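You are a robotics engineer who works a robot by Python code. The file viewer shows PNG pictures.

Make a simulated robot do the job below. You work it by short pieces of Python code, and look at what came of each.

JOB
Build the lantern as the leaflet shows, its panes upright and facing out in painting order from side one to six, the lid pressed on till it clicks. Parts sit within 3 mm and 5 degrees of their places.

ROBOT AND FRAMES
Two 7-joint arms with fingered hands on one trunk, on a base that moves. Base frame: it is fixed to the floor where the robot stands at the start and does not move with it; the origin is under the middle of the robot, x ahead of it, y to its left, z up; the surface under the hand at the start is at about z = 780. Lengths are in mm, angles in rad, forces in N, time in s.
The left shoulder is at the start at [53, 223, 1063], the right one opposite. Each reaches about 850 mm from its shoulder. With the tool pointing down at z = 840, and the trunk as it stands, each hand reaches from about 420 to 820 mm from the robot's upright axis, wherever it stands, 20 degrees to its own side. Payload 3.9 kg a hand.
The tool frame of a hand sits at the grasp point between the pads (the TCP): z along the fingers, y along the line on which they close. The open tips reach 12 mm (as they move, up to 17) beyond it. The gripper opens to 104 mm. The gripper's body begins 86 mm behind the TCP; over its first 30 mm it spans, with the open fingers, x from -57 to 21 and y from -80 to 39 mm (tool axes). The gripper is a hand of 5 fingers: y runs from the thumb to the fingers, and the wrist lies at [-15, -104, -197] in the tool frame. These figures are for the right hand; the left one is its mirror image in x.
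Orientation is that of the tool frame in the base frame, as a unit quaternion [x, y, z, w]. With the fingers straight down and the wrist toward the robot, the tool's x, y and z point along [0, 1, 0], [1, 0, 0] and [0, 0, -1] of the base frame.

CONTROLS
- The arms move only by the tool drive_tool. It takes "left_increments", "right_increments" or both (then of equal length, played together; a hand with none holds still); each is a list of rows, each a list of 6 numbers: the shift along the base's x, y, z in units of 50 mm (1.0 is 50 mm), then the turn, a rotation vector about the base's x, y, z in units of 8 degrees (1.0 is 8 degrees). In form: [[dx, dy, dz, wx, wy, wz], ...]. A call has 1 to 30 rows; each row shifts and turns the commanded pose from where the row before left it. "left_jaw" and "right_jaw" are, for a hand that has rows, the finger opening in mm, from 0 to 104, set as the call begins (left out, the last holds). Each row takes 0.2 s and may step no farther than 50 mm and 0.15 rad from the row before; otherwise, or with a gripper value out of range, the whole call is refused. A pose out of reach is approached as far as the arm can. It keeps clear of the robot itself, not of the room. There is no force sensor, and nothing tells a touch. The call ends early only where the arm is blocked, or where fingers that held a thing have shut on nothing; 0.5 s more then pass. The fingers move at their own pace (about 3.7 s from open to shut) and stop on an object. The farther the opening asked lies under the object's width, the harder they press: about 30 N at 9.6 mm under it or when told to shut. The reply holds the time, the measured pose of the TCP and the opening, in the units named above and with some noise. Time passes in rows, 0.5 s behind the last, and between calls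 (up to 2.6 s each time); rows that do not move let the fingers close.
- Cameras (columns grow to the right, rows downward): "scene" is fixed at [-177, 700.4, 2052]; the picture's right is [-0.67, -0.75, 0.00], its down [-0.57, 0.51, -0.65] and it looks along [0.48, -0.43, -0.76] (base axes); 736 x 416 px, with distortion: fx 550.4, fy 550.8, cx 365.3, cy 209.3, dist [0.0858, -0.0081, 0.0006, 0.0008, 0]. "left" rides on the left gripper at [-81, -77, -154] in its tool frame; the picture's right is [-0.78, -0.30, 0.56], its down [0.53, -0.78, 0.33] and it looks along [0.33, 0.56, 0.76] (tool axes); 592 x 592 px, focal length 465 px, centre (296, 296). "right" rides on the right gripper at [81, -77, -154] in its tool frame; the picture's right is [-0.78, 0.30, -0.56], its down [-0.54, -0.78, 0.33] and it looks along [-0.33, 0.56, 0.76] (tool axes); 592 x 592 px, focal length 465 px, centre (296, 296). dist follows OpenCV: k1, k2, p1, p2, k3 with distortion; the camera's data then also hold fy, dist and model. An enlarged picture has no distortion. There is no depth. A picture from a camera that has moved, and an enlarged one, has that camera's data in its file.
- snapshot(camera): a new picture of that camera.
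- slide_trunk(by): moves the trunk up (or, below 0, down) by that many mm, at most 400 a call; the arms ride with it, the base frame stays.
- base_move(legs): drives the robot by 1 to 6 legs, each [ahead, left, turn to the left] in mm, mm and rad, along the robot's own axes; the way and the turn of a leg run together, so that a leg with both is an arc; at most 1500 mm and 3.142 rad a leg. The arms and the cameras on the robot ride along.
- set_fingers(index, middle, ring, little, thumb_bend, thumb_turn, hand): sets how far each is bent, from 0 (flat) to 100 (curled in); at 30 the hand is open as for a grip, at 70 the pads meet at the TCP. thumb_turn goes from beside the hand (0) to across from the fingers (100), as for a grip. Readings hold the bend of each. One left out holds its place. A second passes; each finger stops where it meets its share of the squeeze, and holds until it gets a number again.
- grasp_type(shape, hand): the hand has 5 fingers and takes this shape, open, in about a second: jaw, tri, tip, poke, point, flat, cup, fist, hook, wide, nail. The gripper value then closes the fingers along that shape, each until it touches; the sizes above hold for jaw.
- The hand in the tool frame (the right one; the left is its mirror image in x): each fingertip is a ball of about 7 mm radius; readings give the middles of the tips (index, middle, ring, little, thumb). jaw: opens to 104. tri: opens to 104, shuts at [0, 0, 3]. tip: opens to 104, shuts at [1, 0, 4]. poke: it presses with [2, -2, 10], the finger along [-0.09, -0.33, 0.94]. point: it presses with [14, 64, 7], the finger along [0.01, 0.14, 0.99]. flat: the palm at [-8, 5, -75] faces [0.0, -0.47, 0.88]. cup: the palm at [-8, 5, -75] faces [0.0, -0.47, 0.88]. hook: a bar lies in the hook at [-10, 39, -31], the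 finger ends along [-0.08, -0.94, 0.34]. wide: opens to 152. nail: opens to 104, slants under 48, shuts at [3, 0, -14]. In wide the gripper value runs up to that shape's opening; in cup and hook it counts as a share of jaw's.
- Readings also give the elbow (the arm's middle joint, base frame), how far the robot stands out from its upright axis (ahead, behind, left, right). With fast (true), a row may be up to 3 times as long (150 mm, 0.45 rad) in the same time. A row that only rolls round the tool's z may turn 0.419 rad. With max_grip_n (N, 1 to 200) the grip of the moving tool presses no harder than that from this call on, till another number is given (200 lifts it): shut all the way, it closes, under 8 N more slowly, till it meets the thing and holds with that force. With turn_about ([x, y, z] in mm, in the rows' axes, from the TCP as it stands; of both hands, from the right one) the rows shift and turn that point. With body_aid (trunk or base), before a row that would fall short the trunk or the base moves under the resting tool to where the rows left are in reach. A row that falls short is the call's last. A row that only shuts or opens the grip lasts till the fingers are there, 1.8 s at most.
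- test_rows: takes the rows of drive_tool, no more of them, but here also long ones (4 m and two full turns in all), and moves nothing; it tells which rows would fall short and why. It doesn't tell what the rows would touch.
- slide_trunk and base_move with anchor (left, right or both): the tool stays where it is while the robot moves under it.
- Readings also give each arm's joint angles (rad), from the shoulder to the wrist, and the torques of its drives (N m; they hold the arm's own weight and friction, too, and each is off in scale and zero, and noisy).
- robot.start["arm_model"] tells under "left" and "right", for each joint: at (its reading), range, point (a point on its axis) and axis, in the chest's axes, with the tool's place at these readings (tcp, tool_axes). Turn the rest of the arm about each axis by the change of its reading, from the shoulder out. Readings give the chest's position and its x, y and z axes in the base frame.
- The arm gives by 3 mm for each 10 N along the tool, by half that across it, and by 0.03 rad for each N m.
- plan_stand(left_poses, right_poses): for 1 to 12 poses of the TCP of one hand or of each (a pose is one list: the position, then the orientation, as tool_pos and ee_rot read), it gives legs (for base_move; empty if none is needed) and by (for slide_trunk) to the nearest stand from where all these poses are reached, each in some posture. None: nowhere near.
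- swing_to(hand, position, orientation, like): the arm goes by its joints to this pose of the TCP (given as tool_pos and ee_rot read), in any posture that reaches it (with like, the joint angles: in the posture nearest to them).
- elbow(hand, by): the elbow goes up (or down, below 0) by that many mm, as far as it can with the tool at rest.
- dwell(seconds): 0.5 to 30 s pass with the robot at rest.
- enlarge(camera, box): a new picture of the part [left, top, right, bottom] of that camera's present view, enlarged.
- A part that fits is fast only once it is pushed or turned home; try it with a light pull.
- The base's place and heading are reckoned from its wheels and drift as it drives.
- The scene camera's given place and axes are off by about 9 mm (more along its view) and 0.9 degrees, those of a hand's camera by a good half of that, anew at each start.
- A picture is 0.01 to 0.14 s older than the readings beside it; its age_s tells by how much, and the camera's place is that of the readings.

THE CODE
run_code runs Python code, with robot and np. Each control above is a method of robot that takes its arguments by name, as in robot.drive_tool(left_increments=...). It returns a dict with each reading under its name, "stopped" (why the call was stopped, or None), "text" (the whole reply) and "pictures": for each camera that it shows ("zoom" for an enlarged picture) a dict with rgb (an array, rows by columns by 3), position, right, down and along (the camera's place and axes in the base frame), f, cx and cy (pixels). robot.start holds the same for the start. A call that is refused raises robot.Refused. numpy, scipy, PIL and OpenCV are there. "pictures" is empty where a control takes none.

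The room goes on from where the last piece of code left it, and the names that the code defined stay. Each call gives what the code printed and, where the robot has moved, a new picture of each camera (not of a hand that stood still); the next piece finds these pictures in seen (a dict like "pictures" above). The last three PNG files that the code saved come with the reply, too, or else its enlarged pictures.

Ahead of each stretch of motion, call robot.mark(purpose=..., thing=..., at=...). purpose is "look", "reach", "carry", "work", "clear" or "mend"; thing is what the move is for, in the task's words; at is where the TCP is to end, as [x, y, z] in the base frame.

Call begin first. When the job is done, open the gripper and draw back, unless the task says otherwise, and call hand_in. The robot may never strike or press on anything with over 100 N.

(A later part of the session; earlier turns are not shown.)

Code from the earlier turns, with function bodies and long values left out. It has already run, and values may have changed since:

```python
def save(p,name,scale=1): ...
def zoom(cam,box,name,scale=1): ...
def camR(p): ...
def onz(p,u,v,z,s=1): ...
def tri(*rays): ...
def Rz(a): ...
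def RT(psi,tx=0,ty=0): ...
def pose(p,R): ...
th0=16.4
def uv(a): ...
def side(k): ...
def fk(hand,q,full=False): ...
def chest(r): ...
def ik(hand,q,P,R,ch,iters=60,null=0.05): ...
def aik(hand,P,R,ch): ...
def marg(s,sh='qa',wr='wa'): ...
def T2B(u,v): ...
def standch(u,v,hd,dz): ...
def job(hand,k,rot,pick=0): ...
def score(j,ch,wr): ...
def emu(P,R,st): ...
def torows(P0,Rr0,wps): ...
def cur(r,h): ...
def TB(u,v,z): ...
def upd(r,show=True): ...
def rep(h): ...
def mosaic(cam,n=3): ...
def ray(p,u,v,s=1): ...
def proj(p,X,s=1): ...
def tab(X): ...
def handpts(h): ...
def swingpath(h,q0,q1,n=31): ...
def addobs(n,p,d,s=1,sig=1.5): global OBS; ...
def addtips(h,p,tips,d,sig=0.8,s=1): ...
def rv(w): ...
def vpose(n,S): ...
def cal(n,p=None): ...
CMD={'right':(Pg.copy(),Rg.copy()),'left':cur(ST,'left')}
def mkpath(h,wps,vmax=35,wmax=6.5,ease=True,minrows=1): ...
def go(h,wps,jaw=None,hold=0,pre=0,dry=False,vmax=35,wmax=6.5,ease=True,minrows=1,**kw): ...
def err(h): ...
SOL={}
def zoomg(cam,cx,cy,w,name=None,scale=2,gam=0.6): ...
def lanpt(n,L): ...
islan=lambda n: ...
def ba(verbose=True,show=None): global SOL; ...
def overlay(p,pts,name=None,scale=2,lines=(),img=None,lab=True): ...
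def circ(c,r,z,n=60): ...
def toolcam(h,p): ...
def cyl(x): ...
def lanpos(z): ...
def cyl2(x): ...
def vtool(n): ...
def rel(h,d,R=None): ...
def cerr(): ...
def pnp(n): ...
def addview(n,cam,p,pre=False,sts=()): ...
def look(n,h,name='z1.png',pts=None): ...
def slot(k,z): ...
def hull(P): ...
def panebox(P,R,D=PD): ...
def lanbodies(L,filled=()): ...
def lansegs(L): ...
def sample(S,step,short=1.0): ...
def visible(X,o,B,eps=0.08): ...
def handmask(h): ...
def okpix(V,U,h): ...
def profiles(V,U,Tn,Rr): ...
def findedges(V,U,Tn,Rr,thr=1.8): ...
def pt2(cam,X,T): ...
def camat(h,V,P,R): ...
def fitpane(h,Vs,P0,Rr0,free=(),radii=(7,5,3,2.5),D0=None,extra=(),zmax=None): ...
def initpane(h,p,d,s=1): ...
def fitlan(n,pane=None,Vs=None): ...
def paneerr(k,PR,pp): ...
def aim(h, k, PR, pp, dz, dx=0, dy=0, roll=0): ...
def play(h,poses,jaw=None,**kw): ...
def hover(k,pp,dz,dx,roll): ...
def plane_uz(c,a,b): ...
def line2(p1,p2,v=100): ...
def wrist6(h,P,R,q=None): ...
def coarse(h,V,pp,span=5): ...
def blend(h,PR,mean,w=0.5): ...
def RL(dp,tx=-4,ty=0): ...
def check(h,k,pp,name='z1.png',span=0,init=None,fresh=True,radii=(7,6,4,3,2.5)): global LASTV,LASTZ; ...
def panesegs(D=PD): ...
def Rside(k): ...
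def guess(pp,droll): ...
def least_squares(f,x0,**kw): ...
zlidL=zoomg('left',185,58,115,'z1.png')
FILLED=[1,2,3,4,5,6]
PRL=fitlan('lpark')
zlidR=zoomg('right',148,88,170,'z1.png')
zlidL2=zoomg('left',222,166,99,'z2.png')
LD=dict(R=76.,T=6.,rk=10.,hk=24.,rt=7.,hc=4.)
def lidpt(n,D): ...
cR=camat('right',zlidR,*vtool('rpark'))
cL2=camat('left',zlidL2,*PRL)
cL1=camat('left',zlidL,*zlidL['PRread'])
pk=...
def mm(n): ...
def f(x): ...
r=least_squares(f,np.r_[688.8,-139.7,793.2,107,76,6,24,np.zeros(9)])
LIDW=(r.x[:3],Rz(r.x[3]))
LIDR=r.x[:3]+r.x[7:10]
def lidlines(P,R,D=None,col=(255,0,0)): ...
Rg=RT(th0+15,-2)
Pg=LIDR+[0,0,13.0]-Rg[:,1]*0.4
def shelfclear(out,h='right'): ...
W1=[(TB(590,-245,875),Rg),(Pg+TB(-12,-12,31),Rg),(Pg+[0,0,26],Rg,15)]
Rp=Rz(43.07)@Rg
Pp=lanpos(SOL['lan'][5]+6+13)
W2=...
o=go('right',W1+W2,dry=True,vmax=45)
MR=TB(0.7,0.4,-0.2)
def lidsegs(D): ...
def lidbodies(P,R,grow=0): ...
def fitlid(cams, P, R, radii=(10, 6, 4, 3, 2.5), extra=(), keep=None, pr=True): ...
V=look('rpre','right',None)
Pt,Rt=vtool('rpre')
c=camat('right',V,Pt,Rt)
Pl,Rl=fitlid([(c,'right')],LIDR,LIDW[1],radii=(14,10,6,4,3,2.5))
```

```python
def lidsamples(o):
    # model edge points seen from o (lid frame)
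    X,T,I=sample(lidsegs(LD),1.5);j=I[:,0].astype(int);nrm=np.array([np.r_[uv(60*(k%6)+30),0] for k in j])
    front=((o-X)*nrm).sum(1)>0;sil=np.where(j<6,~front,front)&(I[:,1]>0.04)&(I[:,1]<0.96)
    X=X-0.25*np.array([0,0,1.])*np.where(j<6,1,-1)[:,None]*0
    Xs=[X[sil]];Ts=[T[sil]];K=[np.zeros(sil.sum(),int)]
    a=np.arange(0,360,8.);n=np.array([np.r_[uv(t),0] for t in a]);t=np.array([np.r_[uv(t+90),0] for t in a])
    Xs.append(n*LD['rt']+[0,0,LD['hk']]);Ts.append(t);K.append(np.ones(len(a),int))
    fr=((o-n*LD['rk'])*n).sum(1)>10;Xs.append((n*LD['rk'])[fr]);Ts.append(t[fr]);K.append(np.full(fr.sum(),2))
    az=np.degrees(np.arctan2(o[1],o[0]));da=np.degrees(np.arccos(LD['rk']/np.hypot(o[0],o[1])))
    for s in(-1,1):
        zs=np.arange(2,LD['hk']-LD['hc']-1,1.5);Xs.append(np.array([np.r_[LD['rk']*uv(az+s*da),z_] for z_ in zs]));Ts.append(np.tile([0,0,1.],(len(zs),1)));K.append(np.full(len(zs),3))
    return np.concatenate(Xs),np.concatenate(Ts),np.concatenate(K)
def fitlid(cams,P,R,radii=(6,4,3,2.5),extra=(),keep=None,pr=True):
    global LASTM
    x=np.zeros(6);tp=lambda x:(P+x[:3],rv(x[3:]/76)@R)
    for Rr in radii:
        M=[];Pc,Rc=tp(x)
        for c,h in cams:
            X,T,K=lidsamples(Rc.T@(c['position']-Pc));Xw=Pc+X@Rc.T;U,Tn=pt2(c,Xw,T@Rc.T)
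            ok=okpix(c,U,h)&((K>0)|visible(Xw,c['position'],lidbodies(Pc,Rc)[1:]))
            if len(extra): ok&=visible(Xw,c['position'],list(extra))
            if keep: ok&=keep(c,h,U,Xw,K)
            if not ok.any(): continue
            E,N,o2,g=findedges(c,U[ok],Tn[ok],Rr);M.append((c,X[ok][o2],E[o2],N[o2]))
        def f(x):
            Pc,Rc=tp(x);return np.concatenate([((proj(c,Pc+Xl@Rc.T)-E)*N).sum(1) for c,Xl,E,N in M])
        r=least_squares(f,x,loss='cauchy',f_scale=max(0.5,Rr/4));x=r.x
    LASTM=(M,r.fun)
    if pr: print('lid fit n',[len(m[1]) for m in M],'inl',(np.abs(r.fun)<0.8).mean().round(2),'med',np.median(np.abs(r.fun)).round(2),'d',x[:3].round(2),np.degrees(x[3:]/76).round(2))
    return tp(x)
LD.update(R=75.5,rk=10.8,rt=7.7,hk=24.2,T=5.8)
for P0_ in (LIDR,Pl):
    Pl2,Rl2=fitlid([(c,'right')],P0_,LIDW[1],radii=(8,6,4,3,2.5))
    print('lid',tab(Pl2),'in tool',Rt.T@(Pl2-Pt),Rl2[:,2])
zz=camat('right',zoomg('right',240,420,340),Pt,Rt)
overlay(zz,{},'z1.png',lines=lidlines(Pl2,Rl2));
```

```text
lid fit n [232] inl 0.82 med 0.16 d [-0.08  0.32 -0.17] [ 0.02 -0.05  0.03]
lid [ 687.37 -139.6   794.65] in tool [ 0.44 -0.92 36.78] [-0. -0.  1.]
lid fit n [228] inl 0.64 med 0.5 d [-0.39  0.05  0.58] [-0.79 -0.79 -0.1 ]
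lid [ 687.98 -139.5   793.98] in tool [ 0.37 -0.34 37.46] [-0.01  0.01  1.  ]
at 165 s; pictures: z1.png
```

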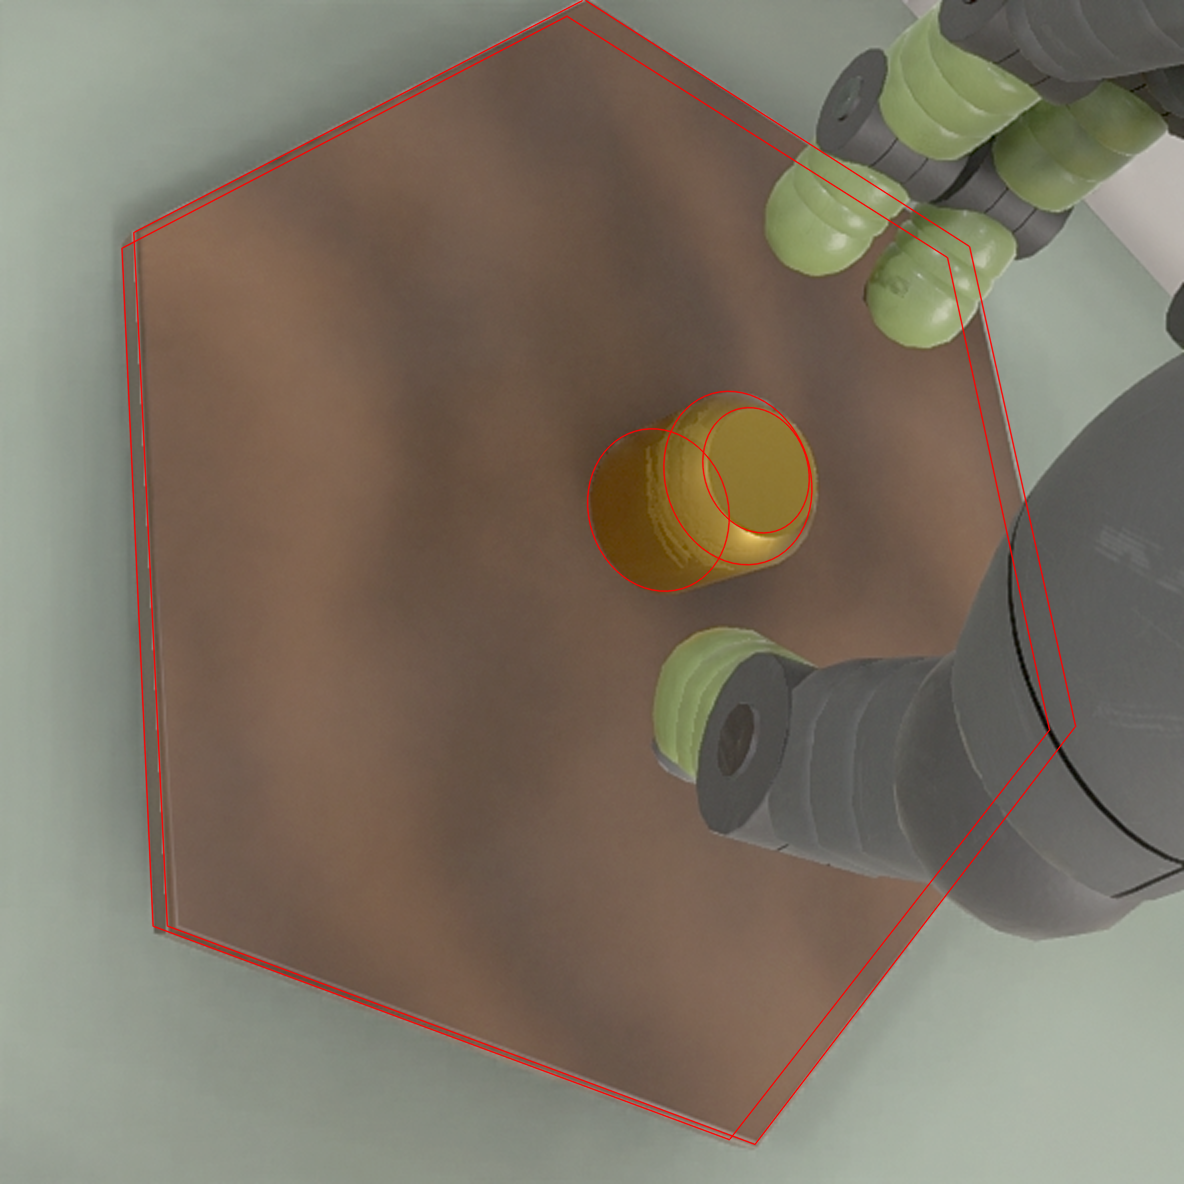

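```python
Pl,Rl=fitlid([(c,'right')],LIDR,LIDW[1],radii=(6,4,3,2.5))
Pw=Pl-Rt@np.array([-0.1,0.1,13.2]);tgt=CMD['right'][0]+Pw-Pt-[0,0,0.6]
print(tab(tgt-CMD['right'][0]))
go('right',[(tgt,Rg,12)])
go('right',[],jaw=0,hold=2,max_grip_n=25)
def fitlidms(cams,P,R,n=10,sp=0.6,sr=0.8,**kw):
    rg=np.random.default_rng(0);best=[]
    for i in range(n):
        k=i>0;o=fitlid(cams,P+k*rg.normal(0,sp,3),rv(k*np.radians(rg.normal(0,sr,3)))@R,pr=False,**kw);best.append((np.exp(-(LASTM[1]/0.5)**2).sum(),i,o))
    print('scores',sorted([round(b[0]) for b in best])[::-1]);o=max(best)[2];kw['radii']=(3,2.5,2);return fitlid(cams,*o,**kw)
V=look('rgr','right',None);Pt,Rt=vtool('rgr');c=camat('right',V,Pt,Rt)
Pl,Rl=fitlidms([(c,'right')],Pl,Rl,radii=(10,6,4,3,2.5))
print('lid',tab(Pl),'in tool',Rt.T@(Pl-Pt),'tilt',np.degrees(tab(Rl[:,2])[:2]),'yaw',np.degrees(np.arctan2(Rl[1,0],Rl[0,0])),'true-cmd',tab(Pt-CMD['right'][0]))
zz=camat('right',zoomg('right',270,400,380),Pt,Rt)
overlay(zz,{},'z1.png',lines=lidlines(Pl,Rl));z=zoomg('left',222,156,99,'z2.png')
```

```text
lid fit n [232] inl 0.82 med 0.16 d [-0.08  0.32 -0.17] [ 0.02 -0.05  0.03]
[ -0.46   0.43 -24.2 ]
right t 166.4 pos [697.9  58.8 807.6] tab [ 686.11 -140.64  807.6 ] psi 31.43 z [0.025, 0.016, -1.0] gap 43.7 
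  q [1.206, 0.485, -1.29, 0.913, 1.103, -0.75, 0.213] elbow [367.7, -185.6, 1055.9] 
  bend [53.0, 53.0, 95.0, 96.0, 54.0, 100.0] tips [[8.9, 28.8, 3.6], [-9.4, 28.8, 3.5], [-25.3, -7.1, -55.1], [-36.5, -9.0, -62.4], [-0.3, -30.6, 3.1]] 
  tq [23.83, 1.7, 6.83, 3.3, -0.16, 0.64, 0.23]
  meas-cmd [ 0.29 -0.64 -2.2 ] rot deg [-0.05  0.31  0.03] chest [-36.8, 65.8, 1170.4]
right t 168.5 pos [698.   58.9 807.4] tab [ 686.23 -140.57  807.4 ] psi 31.44 z [0.027, 0.015, -1.0] gap 12.9 
  q [1.206, 0.485, -1.292, 0.913, 1.101, -0.75, 0.215] elbow [367.7, -185.6, 1055.9] 
  bend [66.0, 64.0, 99.0, 100.0, 65.0, 100.0] tips [[9.0, 12.0, 4.3], [-7.7, 14.3, 3.5], [-25.3, -7.0, -62.2], [-36.1, -6.7, -68.6], [-0.3, -14.9, 2.9]] 
  tq [23.73, 2.52, 7.37, 3.05, 0.0, 0.8, 0.15]
  meas-cmd [ 0.42 -0.57 -2.4 ] rot deg [-0.13  0.22  0.03] chest [-36.7, 65.8, 1170.4]
scores [135, 130, 120, 114, 114, 101, 101, 98, 96, 72]
lid fit n [193] inl 0.89 med 0.19 d [ 0.   -0.    0.01] [ 0.01 -0.04  0.  ]
lid [ 688.14 -139.98  793.69] in tool [-1.05  1.52 14.71] tilt [-0.58  2.03] yaw 124.87709077433088 true-cmd [ 0.15  0.53 -1.45]
at 169 s; pictures: scene, right, z1.png, z2.png
```

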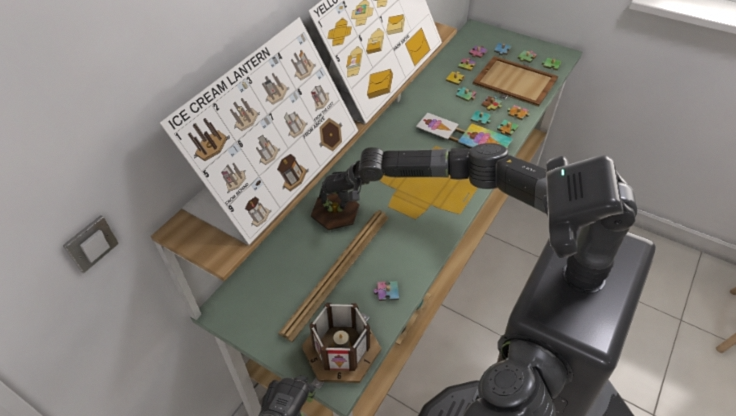

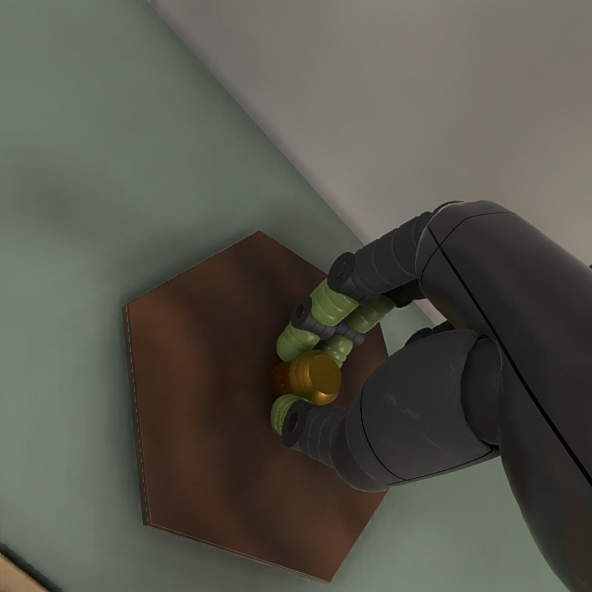

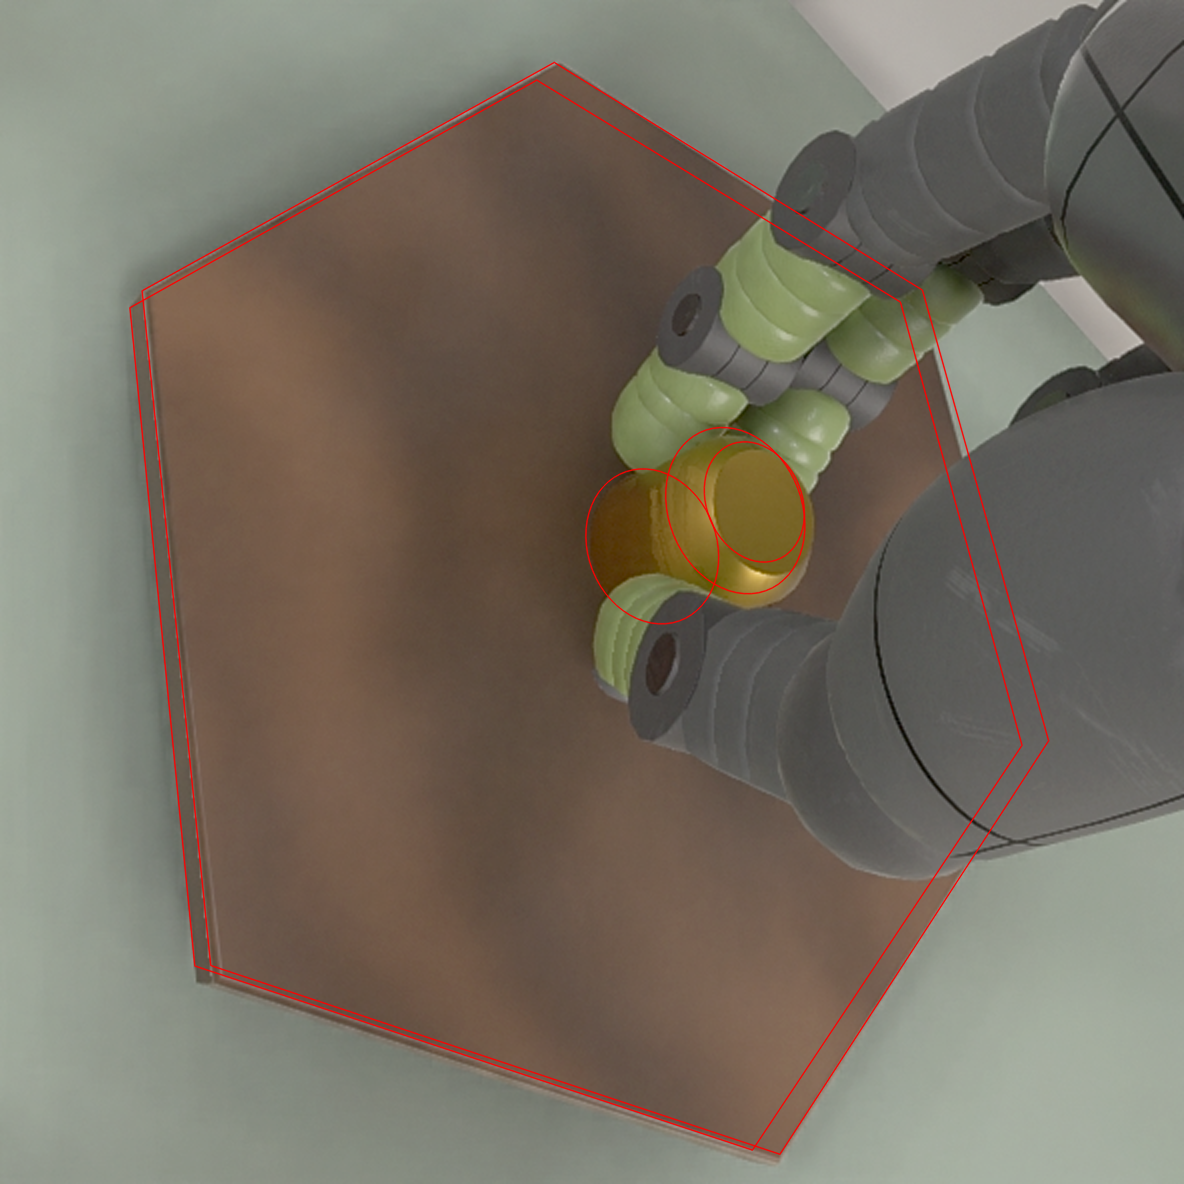

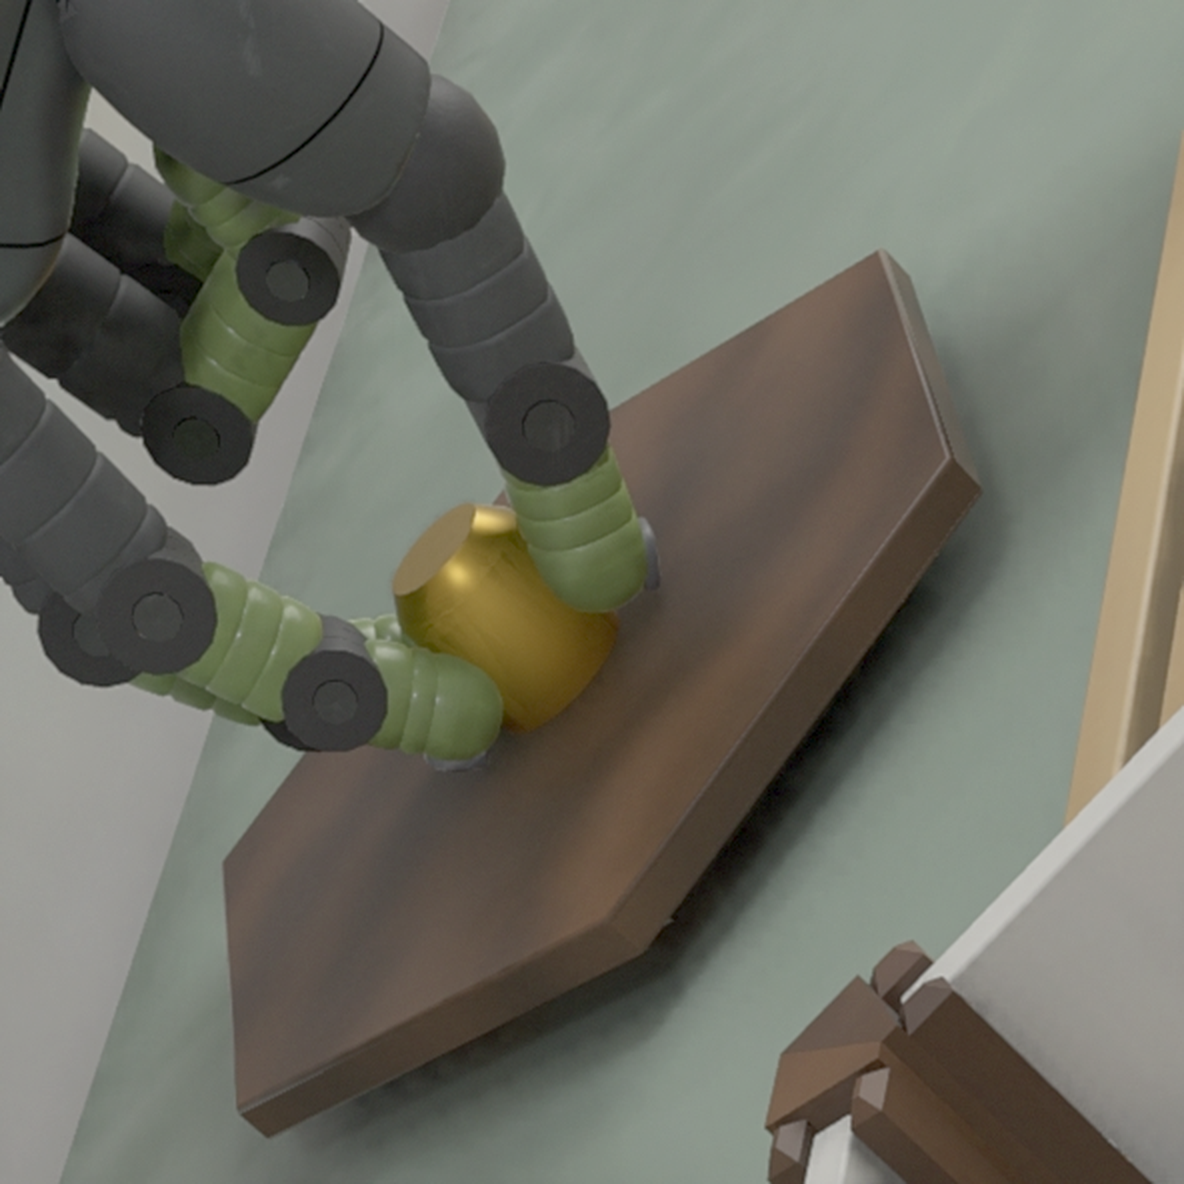

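```python
zl=camat('left',z,*PRL)
def lidpnp(cp,P,R):
    A=[]
    names=[f'l{i}{s}' for i in range(6) for s in ('','b')]
    for c,pts in cp:
        for kind,u in pts:
            n='k' if kind=='k' else min([n for n in names if (n[-1]=='b')==(kind=='b')],key=lambda n:np.linalg.norm(proj(c,P+R@lidpt(n,LD),2)[0]-u))
            A.append((c,n,np.array(u,float)))
    tp=lambda x:(P+x[:3],rv(x[3:]/76)@R)
    def f(x):
        Pc,Rc=tp(x);return np.concatenate([(proj(c,Pc+Rc@lidpt(n,LD),2)[0]-u)/2 for c,n,u in A])
    r=least_squares(f,np.zeros(6));print('pnp',[a[1] for a in A],np.abs(r.fun).max().round(2),r.fun.std().round(2));return tp(r.x)
def lidrep(P,R): print('lid',tab(P),'tilt',np.degrees(tab(R[:,2])[:2]),'yaw',np.degrees(np.arctan2(R[1,0],R[0,0])).round(2))
a=lidpnp([(zz,[('t',(555,62)),('t',(146,290)),('b',(132,305)),('t',(219,980)),('b',(197,982)),('t',(779,1163)),('k',(761,509))])],Pl,Rl);lidrep(*a)
a=fitlid([(c,'right'),(zz,'right')],*a,radii=(3,2.5,2));lidrep(*a)
b=lidpnp([(zl,[('t',(881,248)),('t',(951,457)),('b',(982,491)),('t',(611,922)),('b',(643,953)),('t',(238,1110)),('b',(269,1138)),('t',(223,862)),('k',(433,550))])],*a);lidrep(*b)
b=fitlid([(zl,'left')],*b,radii=(3,2.5,2));lidrep(*b)
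LH=(Rt.T@(a[0]-Pt),Rt.T@a[1]);print(LH)
overlay(zz,{},'z1.png',lines=lidlines(*a));overlay(zl,{},'z2.png',lines=lidlines(*b));
```

```text
pnp ['l5', 'l0', 'l0b', 'l1', 'l1b', 'l2', 'k'] 1.1 0.55
lid [ 687.05 -140.28  794.25] tilt [ 0.87 -0.26] yaw 125.2
lid fit n [195, 213] inl 0.85 med 0.25 d [0.17 0.15 0.14] [-0.6  -1.02 -0.14]
lid [ 687.25 -140.18  794.39] tilt [0.06 0.6 ] yaw 125.06
pnp ['l2', 'l1', 'l1b', 'l0', 'l0b', 'l5', 'l5b', 'l4', 'k'] 1.05 0.52
lid [ 685.69 -139.81  796.54] tilt [-0.21  0.33] yaw 125.07
lid fit n [292] inl 0.73 med 0.28 d [-0.31  0.24 -0.07] [ 0.03 -0.06 -0.07]
lid [ 685.45 -139.49  796.48] tilt [-0.27  0.32] yaw 125.0
(array([-1.01,  0.63, 13.99]), array([[ 1.  , -0.06,  0.01],
       [-0.06, -1.  ,  0.03],
       [ 0.01, -0.03, -1.  ]]))
at 169 s; pictures: z1.png, z2.png
```

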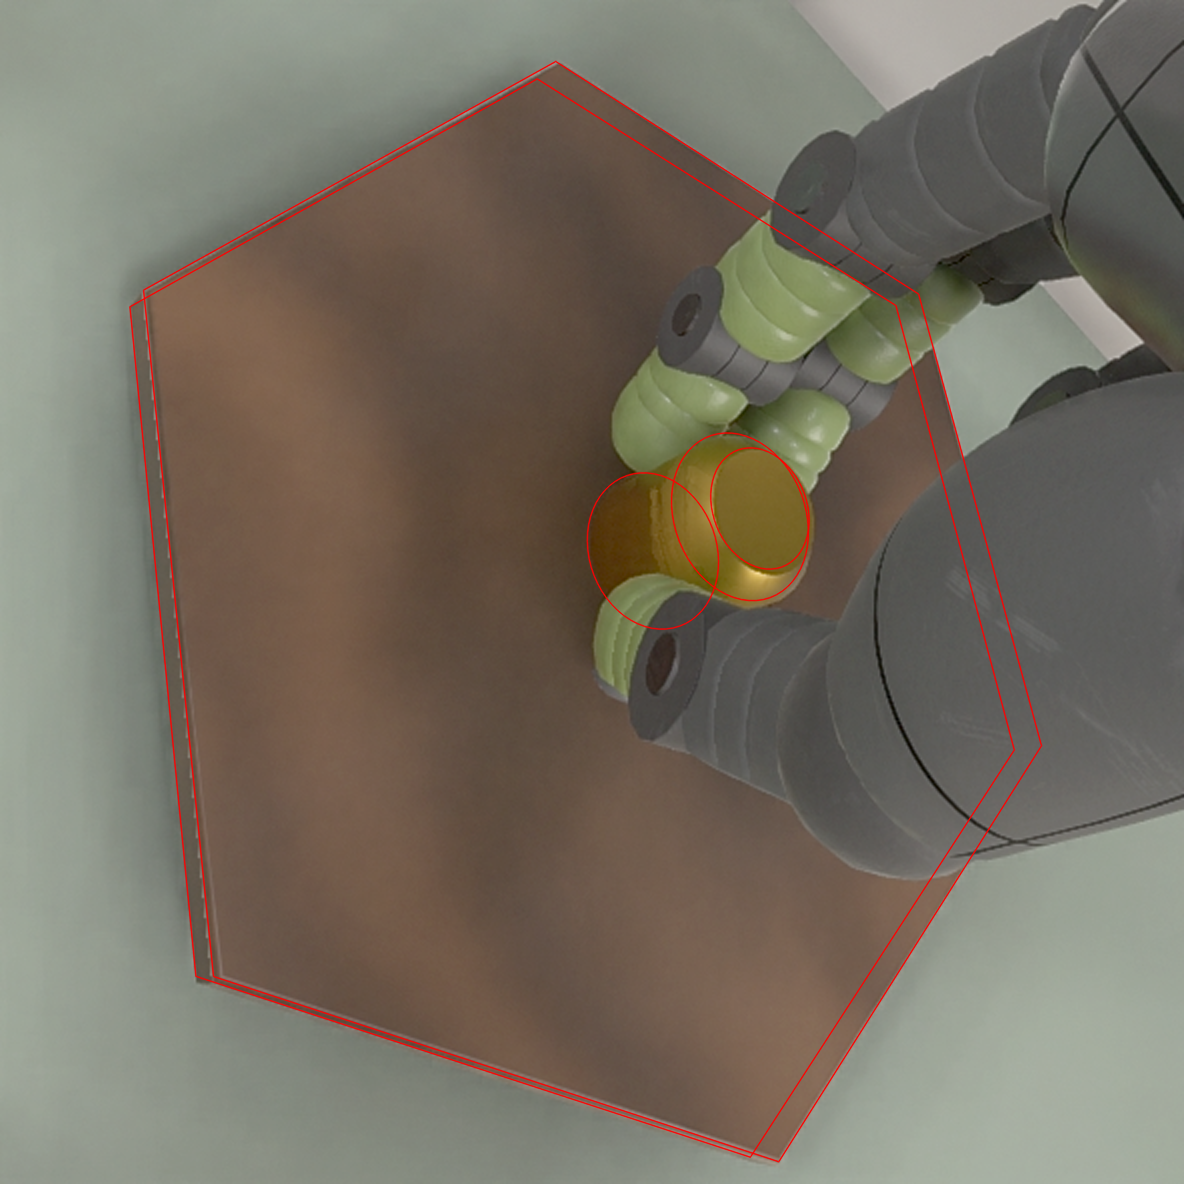

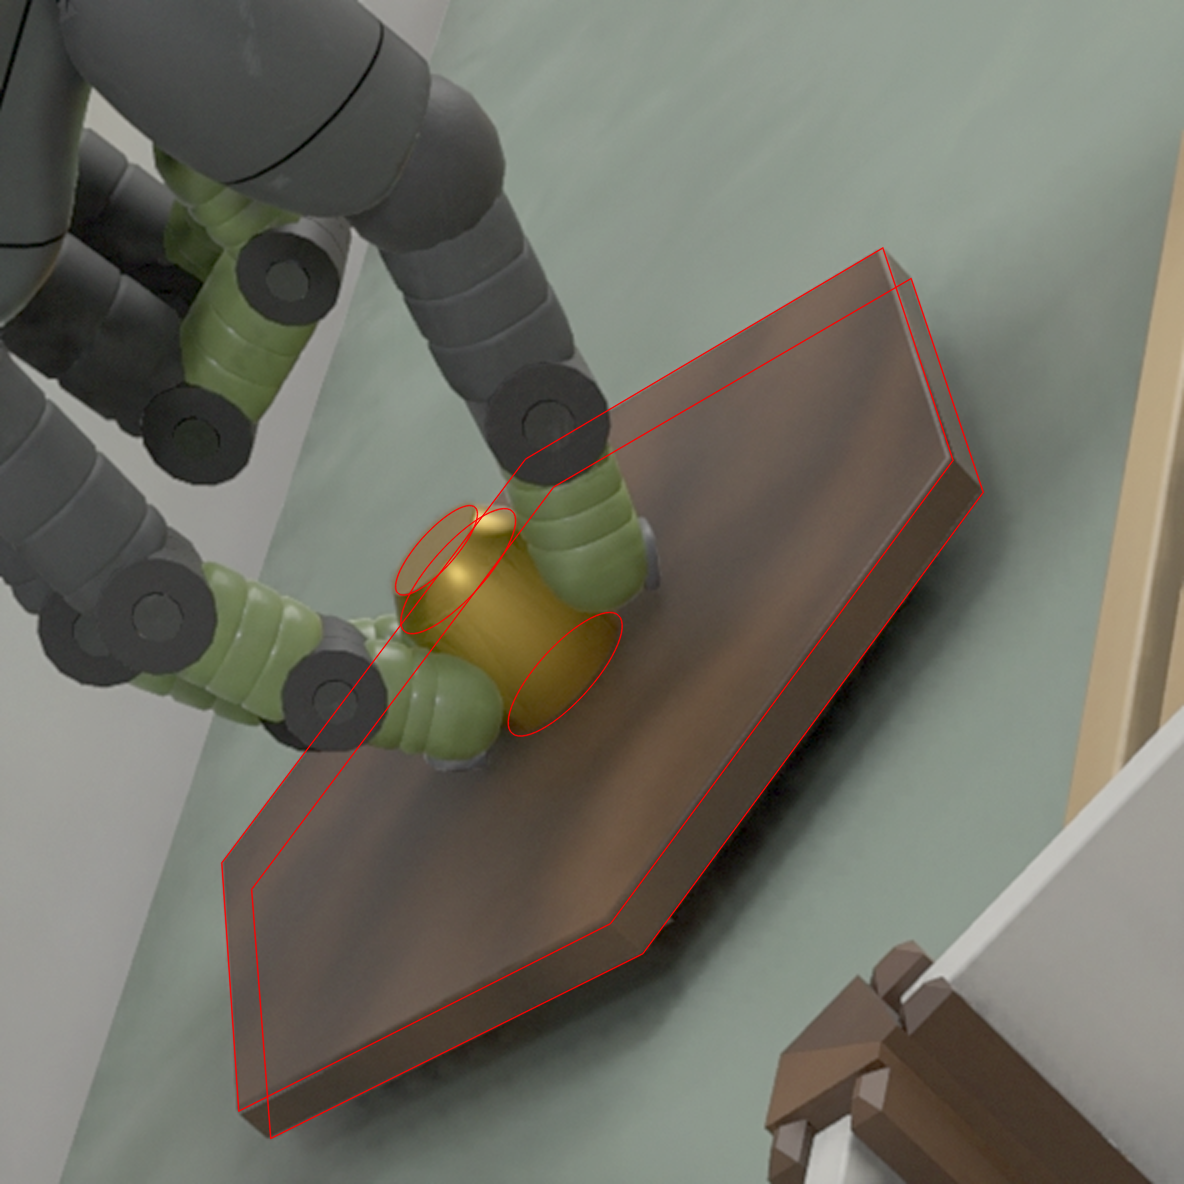

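```python
LH=(np.array([-0.9,0.4,13.7]),Rt.T@Rz(125.05))
YAW=SOL['lan'][2]+150;ZS=SOL['lan'][5]+6
Rp=Rz(YAW)@LH[1].T;Pp=lanpos(ZS)-Rp@LH[0]
print(tab(Pp))
robot.mark(purpose='carry',thing='lid',at=[float(x) for x in Pp])
P0=CMD['right'][0]
W=[(P0+[0,0,20],Rg,12),(P0+TB(-22,10,42),Rg,25),(TB(565,-50,905),Rz(14)@Rg),(TB(472,105,948),Rz(34)@Rg),(Pp-MR+TB(4,-12,27),Rp),(Pp-MR+[0,0,17],Rp,12)]
o=go('right',W,dry=True);print(shelfclear(o))
go('right',W)
V=look('rh1','right','z1.png');zl=zoomg('left',290,185,220,'z2.png')
```

```text
[425.92 219.13 915.56]
18 rows; every row is in reach
right 
[[95, 154], [83, 141], [72, 125], [72, 110], [83, 95], [101, 81], [121, 69], [138, 61], [153, 60], [166, 67], [177, 80], [187, 94], [196, 111], [209, 128], [220, 144], [226, 155], [229, 160], [230, 162]]
right t 172.7 pos [345.8 329.3 931.9] tab [424.71 218.27 931.9 ] psi 72.4 z [0.01, 0.023, -1.0] gap 11.9 
  q [1.353, 0.161, -1.417, 1.71, 0.967, -1.14, 0.597] elbow [375.8, -79.9, 1087.8] 
  bend [67.0, 64.0, 100.0, 100.0, 64.0, 100.0] tips [[7.7, 11.6, 4.4], [-10.0, 14.6, 4.4], [-25.5, -4.0, -65.5], [-36.5, -4.8, -70.6], [-0.5, -13.7, 2.2]] 
  tq [19.3, -1.39, 9.91, 3.02, -0.66, 0.79, 0.28]
  meas-cmd [-0.51 -0.46 -0.86] rot deg [-0.3   0.11 -0.12] chest [-37.3, 66.8, 1171.4]
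at 173 s; pictures: scene, right, z1.png, z2.png
```

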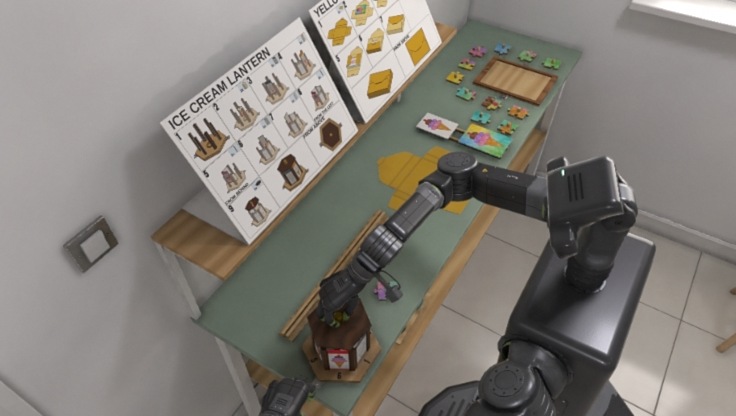

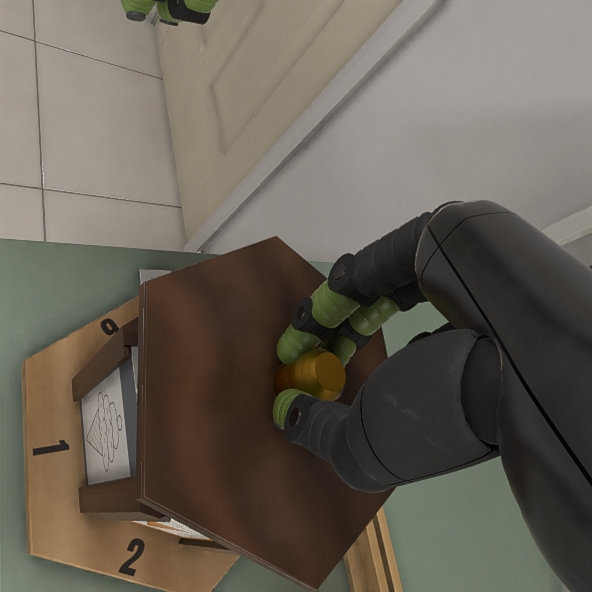

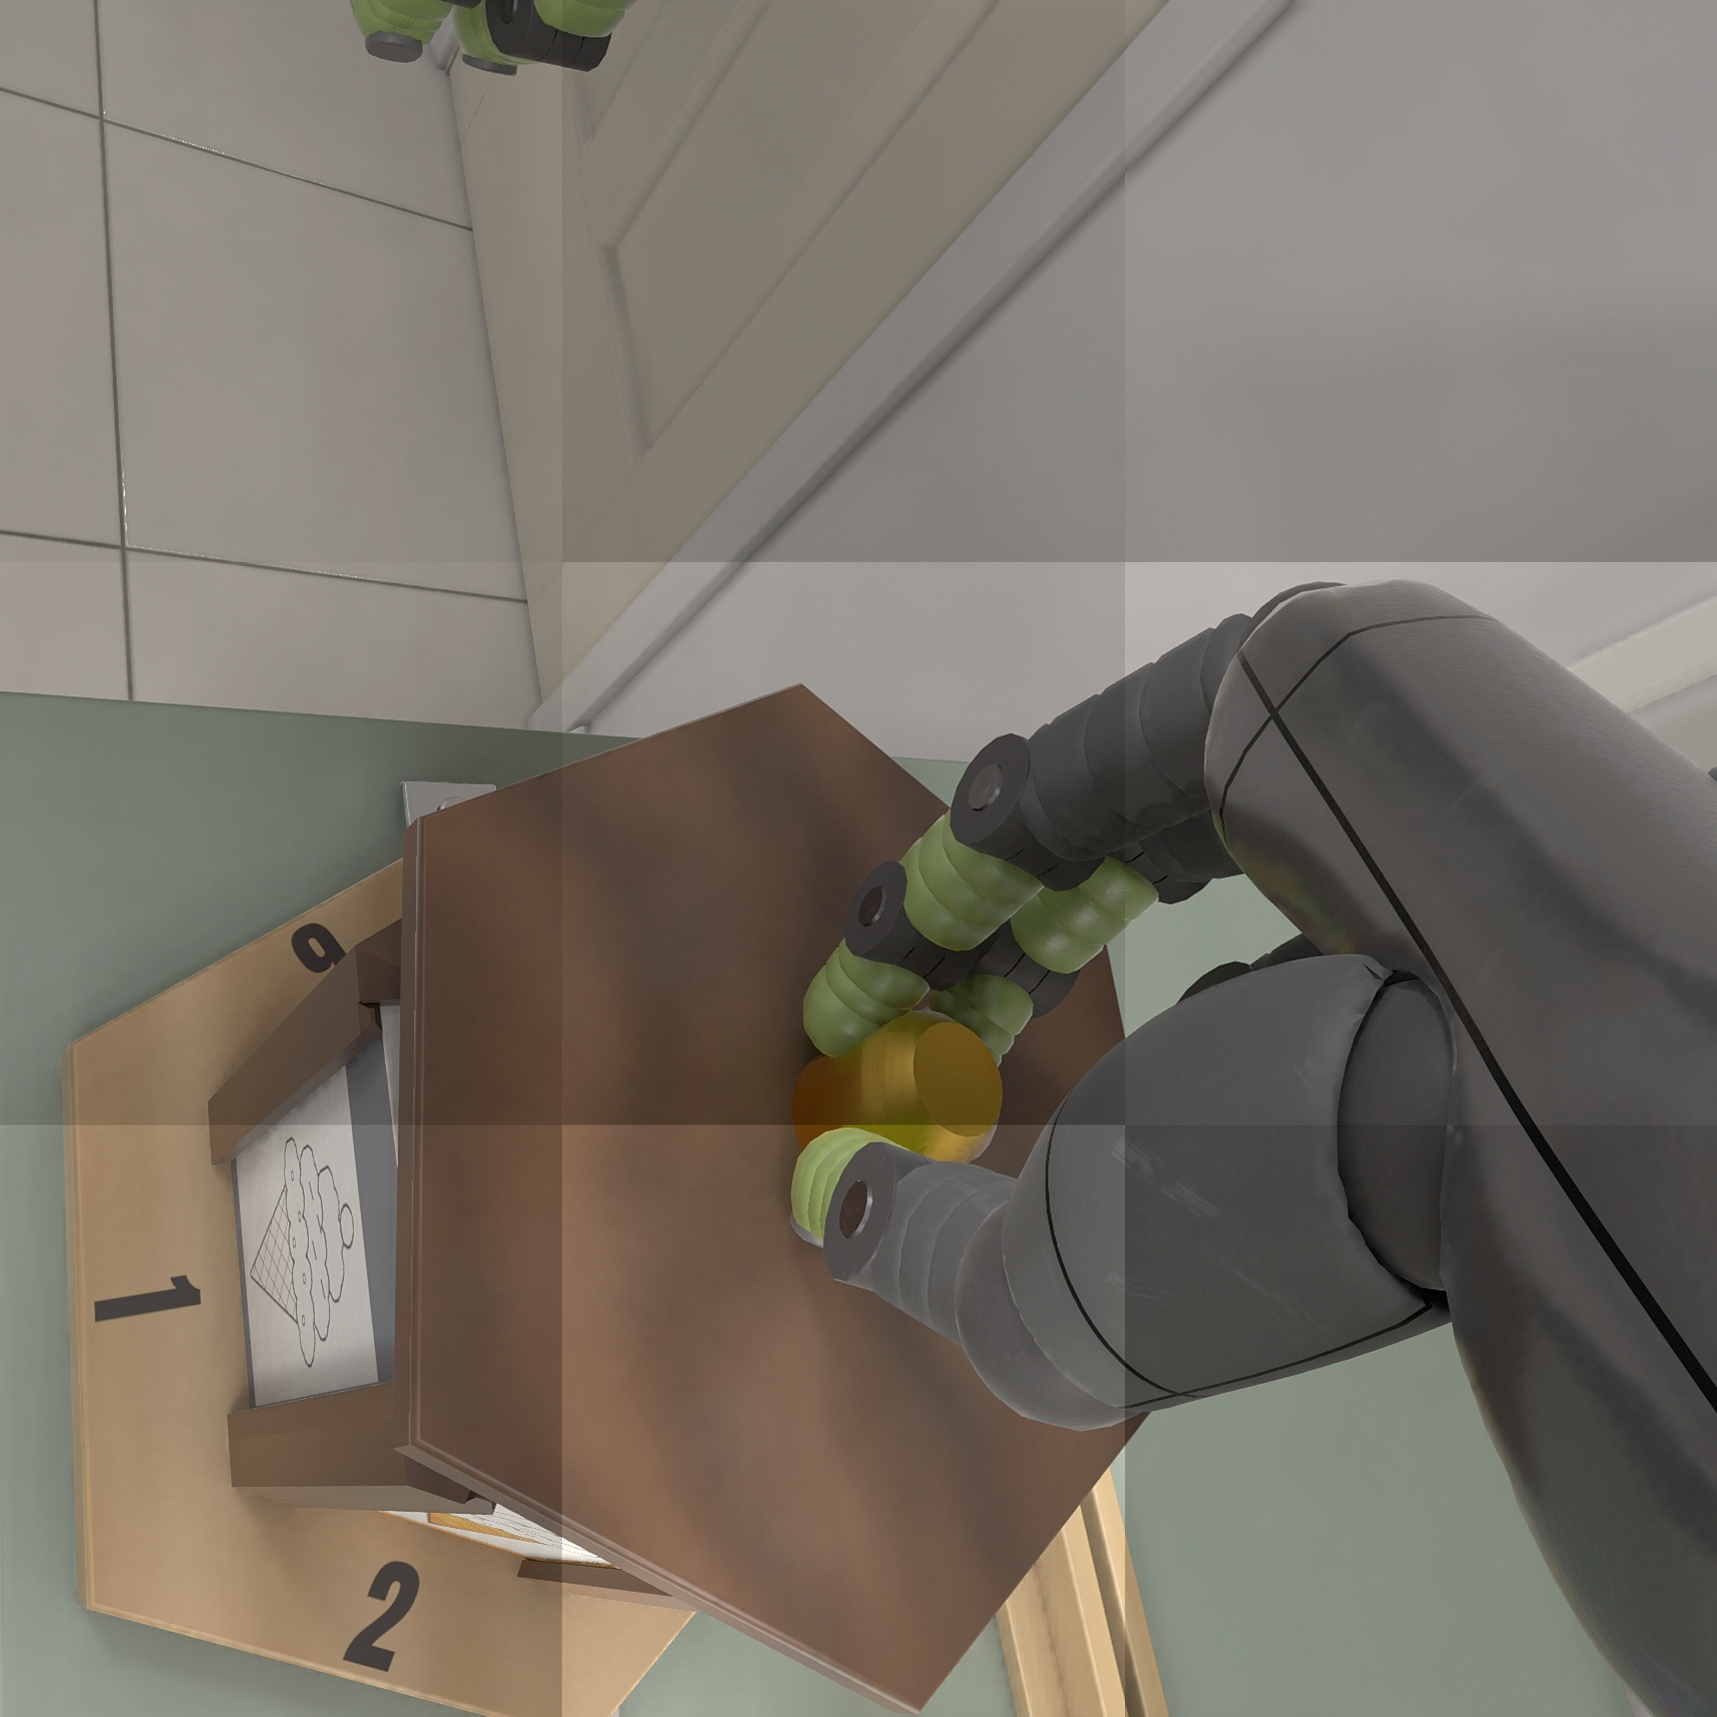

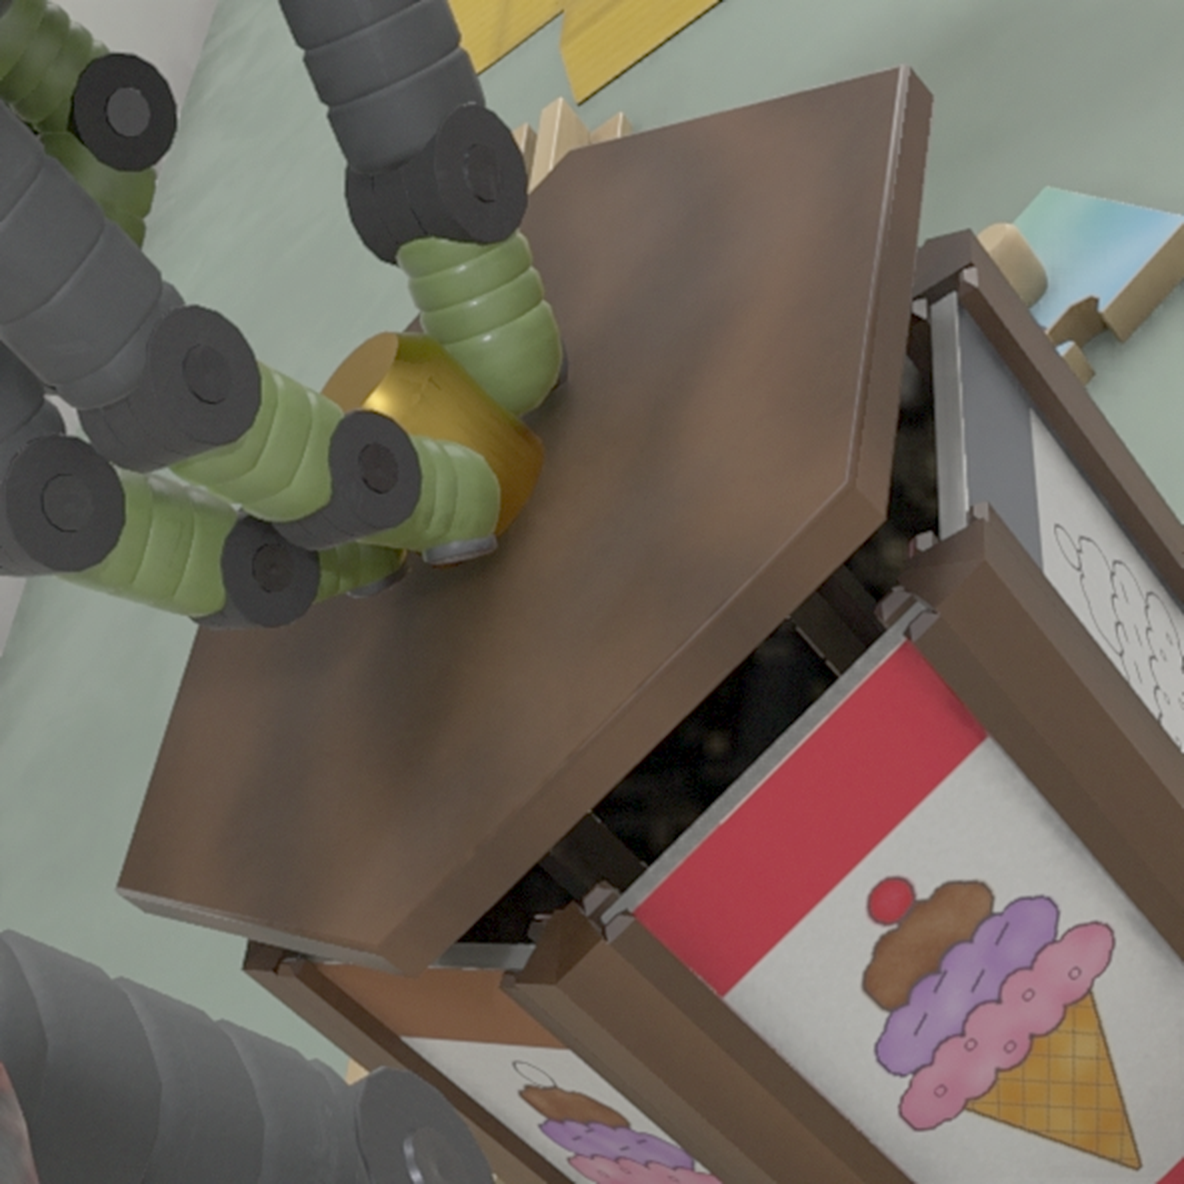

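```python
def fitlan2(h,Vs,P0,Rr0,extra=(),span=2.4,prior=0.0):
    L=SOL['lan'];X,T,_=sample(lansegs(L),2.5);B=lanbodies(L,FILLED)+list(extra);c0=lanpos(L[4])
    def tp(x): M=rv(x[3:]/100);return c0+M@(P0-c0)+x[:3],M@Rr0
    vis=visible(X,camat(h,Vs[0],P0,Rr0)['position'],B);X=X[vis];T=T[vis];V=Vs[0]
    c=camat(h,V,P0,Rr0);U,Tn=pt2(c,X,T);ok=okpix(V,U,h);G,d,N=profiles(V,U[ok],Tn[ok],18);G=np.minimum(G,10);best=[]
    a=c0-c['position'];a/=np.linalg.norm(a);e1=np.cross(a,[0,0,1.]);e1/=np.linalg.norm(e1);e2=np.cross(a,e1)
    for dx in np.arange(-span,span+.1,0.2):
        for dy in np.arange(-span,span+.1,0.2):
            o=((proj(c,X[ok]-dx*e1-dy*e2)-U[ok])*N).sum(1);best.append((G[np.arange(len(o)),np.clip(((o-d[0])*2).round().astype(int),0,len(d)-1)].mean(),dx,dy))
    b=max(best);x=np.r_[b[1]*e1+b[2]*e2,np.zeros(3)]
    for Rr in(4,3,2.5,2):
        M=[]
        for V in Vs:
            U,Tn=pt2(camat(h,V,*tp(x)),X,T);E,N,o2,g=findedges(V,U,Tn,Rr);ok=okpix(V,U,h)&o2;M.append((V,ok,E[ok],N[ok]))
        f=lambda x:np.concatenate([((proj(camat(h,V,*tp(x)),X[ok])-E)*N).sum(1) for V,ok,E,N in M]+[np.tile(x*[.1,.1,.1,.4,.4,.4],int(prior))])
        r=least_squares(f,x,loss='cauchy',f_scale=0.5);x=r.x
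    P,R=tp(x);print(h,'lantern fit n',len(r.fun),'inl',(np.abs(r.fun)<0.8).mean().round(2),'med',np.median(np.abs(r.fun)).round(2),'d at lantern',tab(x[:3]),'drot',np.degrees(x[3:]/100))
    return P,R
def liderr(P,R):
    e=tab(P-lanpos(ZS));t=np.degrees(tab(R[:,2])[:2]);y=np.degrees(np.arctan2(R[1,0],R[0,0]))-YAW
    print('lid vs seat: du,dv,dz',e.round(2),'tilt',t.round(2),'yaw',round(y,2));return e,t,y
Vr=V;Vl=look('lh1','left',None)
Pt,Rt=vtool('rh1');L0=(Pt+Rt@LH[0],Rt@LH[1])
PRL=fitlan2('left',[Vl],*PRL,extra=lidbodies(*L0,grow=5))
cl=camat('left',zl,*PRL)
b=lidpnp([(cl,[('t',(907,66)),('b',(933,97)),('t',(852,484)),('b',(885,521)),('t',(381,950)),('b',(413,978)),('t',(117,886)),('t',(569,152))])],*L0);liderr(*b)
PRR=fitlan2('right',[Vr],Pt,Rt,extra=lidbodies(*b,grow=3),prior=10)
cr=camat('right',Vr,*PRR)
pr_=[('t',(801,683)),('t',(420,817)),('b',(404,832)),('t',(413,1443)),('b',(394,1449)),('t',(920,1711)),('k',(958,1079))]
a=lidpnp([(cr,[(k,(2*u[0],2*u[1])) for k,u in pr_])],*b);liderr(*a)
b2=fitlid([(cl,'left')],*b,radii=(3,2.5,2));liderr(*b2)
a2=fitlid([(cr,'right')],*a,radii=(3,2.5,2));liderr(*a2)
lanl=[(list(s),(0,255,255)) for s in lansegs(SOL['lan'])]
overlay(cl,{},'z1.png',lines=lidlines(*b2));overlay(cr,{},'z2.png',scale=1,lines=lidlines(*a2)+lanl);
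```

```text
left lantern fit n 525 inl 0.9 med 0.12 d at lantern [ 0.73  0.7  -0.59] drot [0.02 0.12 0.02]
pnp ['l1', 'l1b', 'l0', 'l0b', 'l5', 'l5b', 'l4', 'l2'] 1.47 0.81
lid vs seat: du,dv,dz [ 1.19 -0.67 15.89] tilt [2.95 1.95] yaw -7.53
right lantern fit n 315 inl 0.95 med 0.11 d at lantern [ 0.31  0.34 -0.48] drot [ 0.02  0.05 -0.06]
pnp ['l5', 'l0', 'l0b', 'l1', 'l1b', 'l2', 'k'] 1.71 0.86
lid vs seat: du,dv,dz [ 0.95 -0.56 16.06] tilt [3.29 1.68] yaw -7.46
lid fit n [303] inl 0.81 med 0.24 d [-0.51  0.75  0.2 ] [-0.1   0.04  0.09]
lid vs seat: du,dv,dz [ 0.92  0.19 16.09] tilt [3.01 2.04] yaw -7.45
lid fit n [197] inl 0.89 med 0.17 d [ 0.01 -0.18 -0.12] [ 0.06 -0.21 -0.06]
lid vs seat: du,dv,dz [ 0.91 -0.73 15.95] tilt [3.07 1.68] yaw -7.52
at 173 s; pictures: z1.png, z2.png
```

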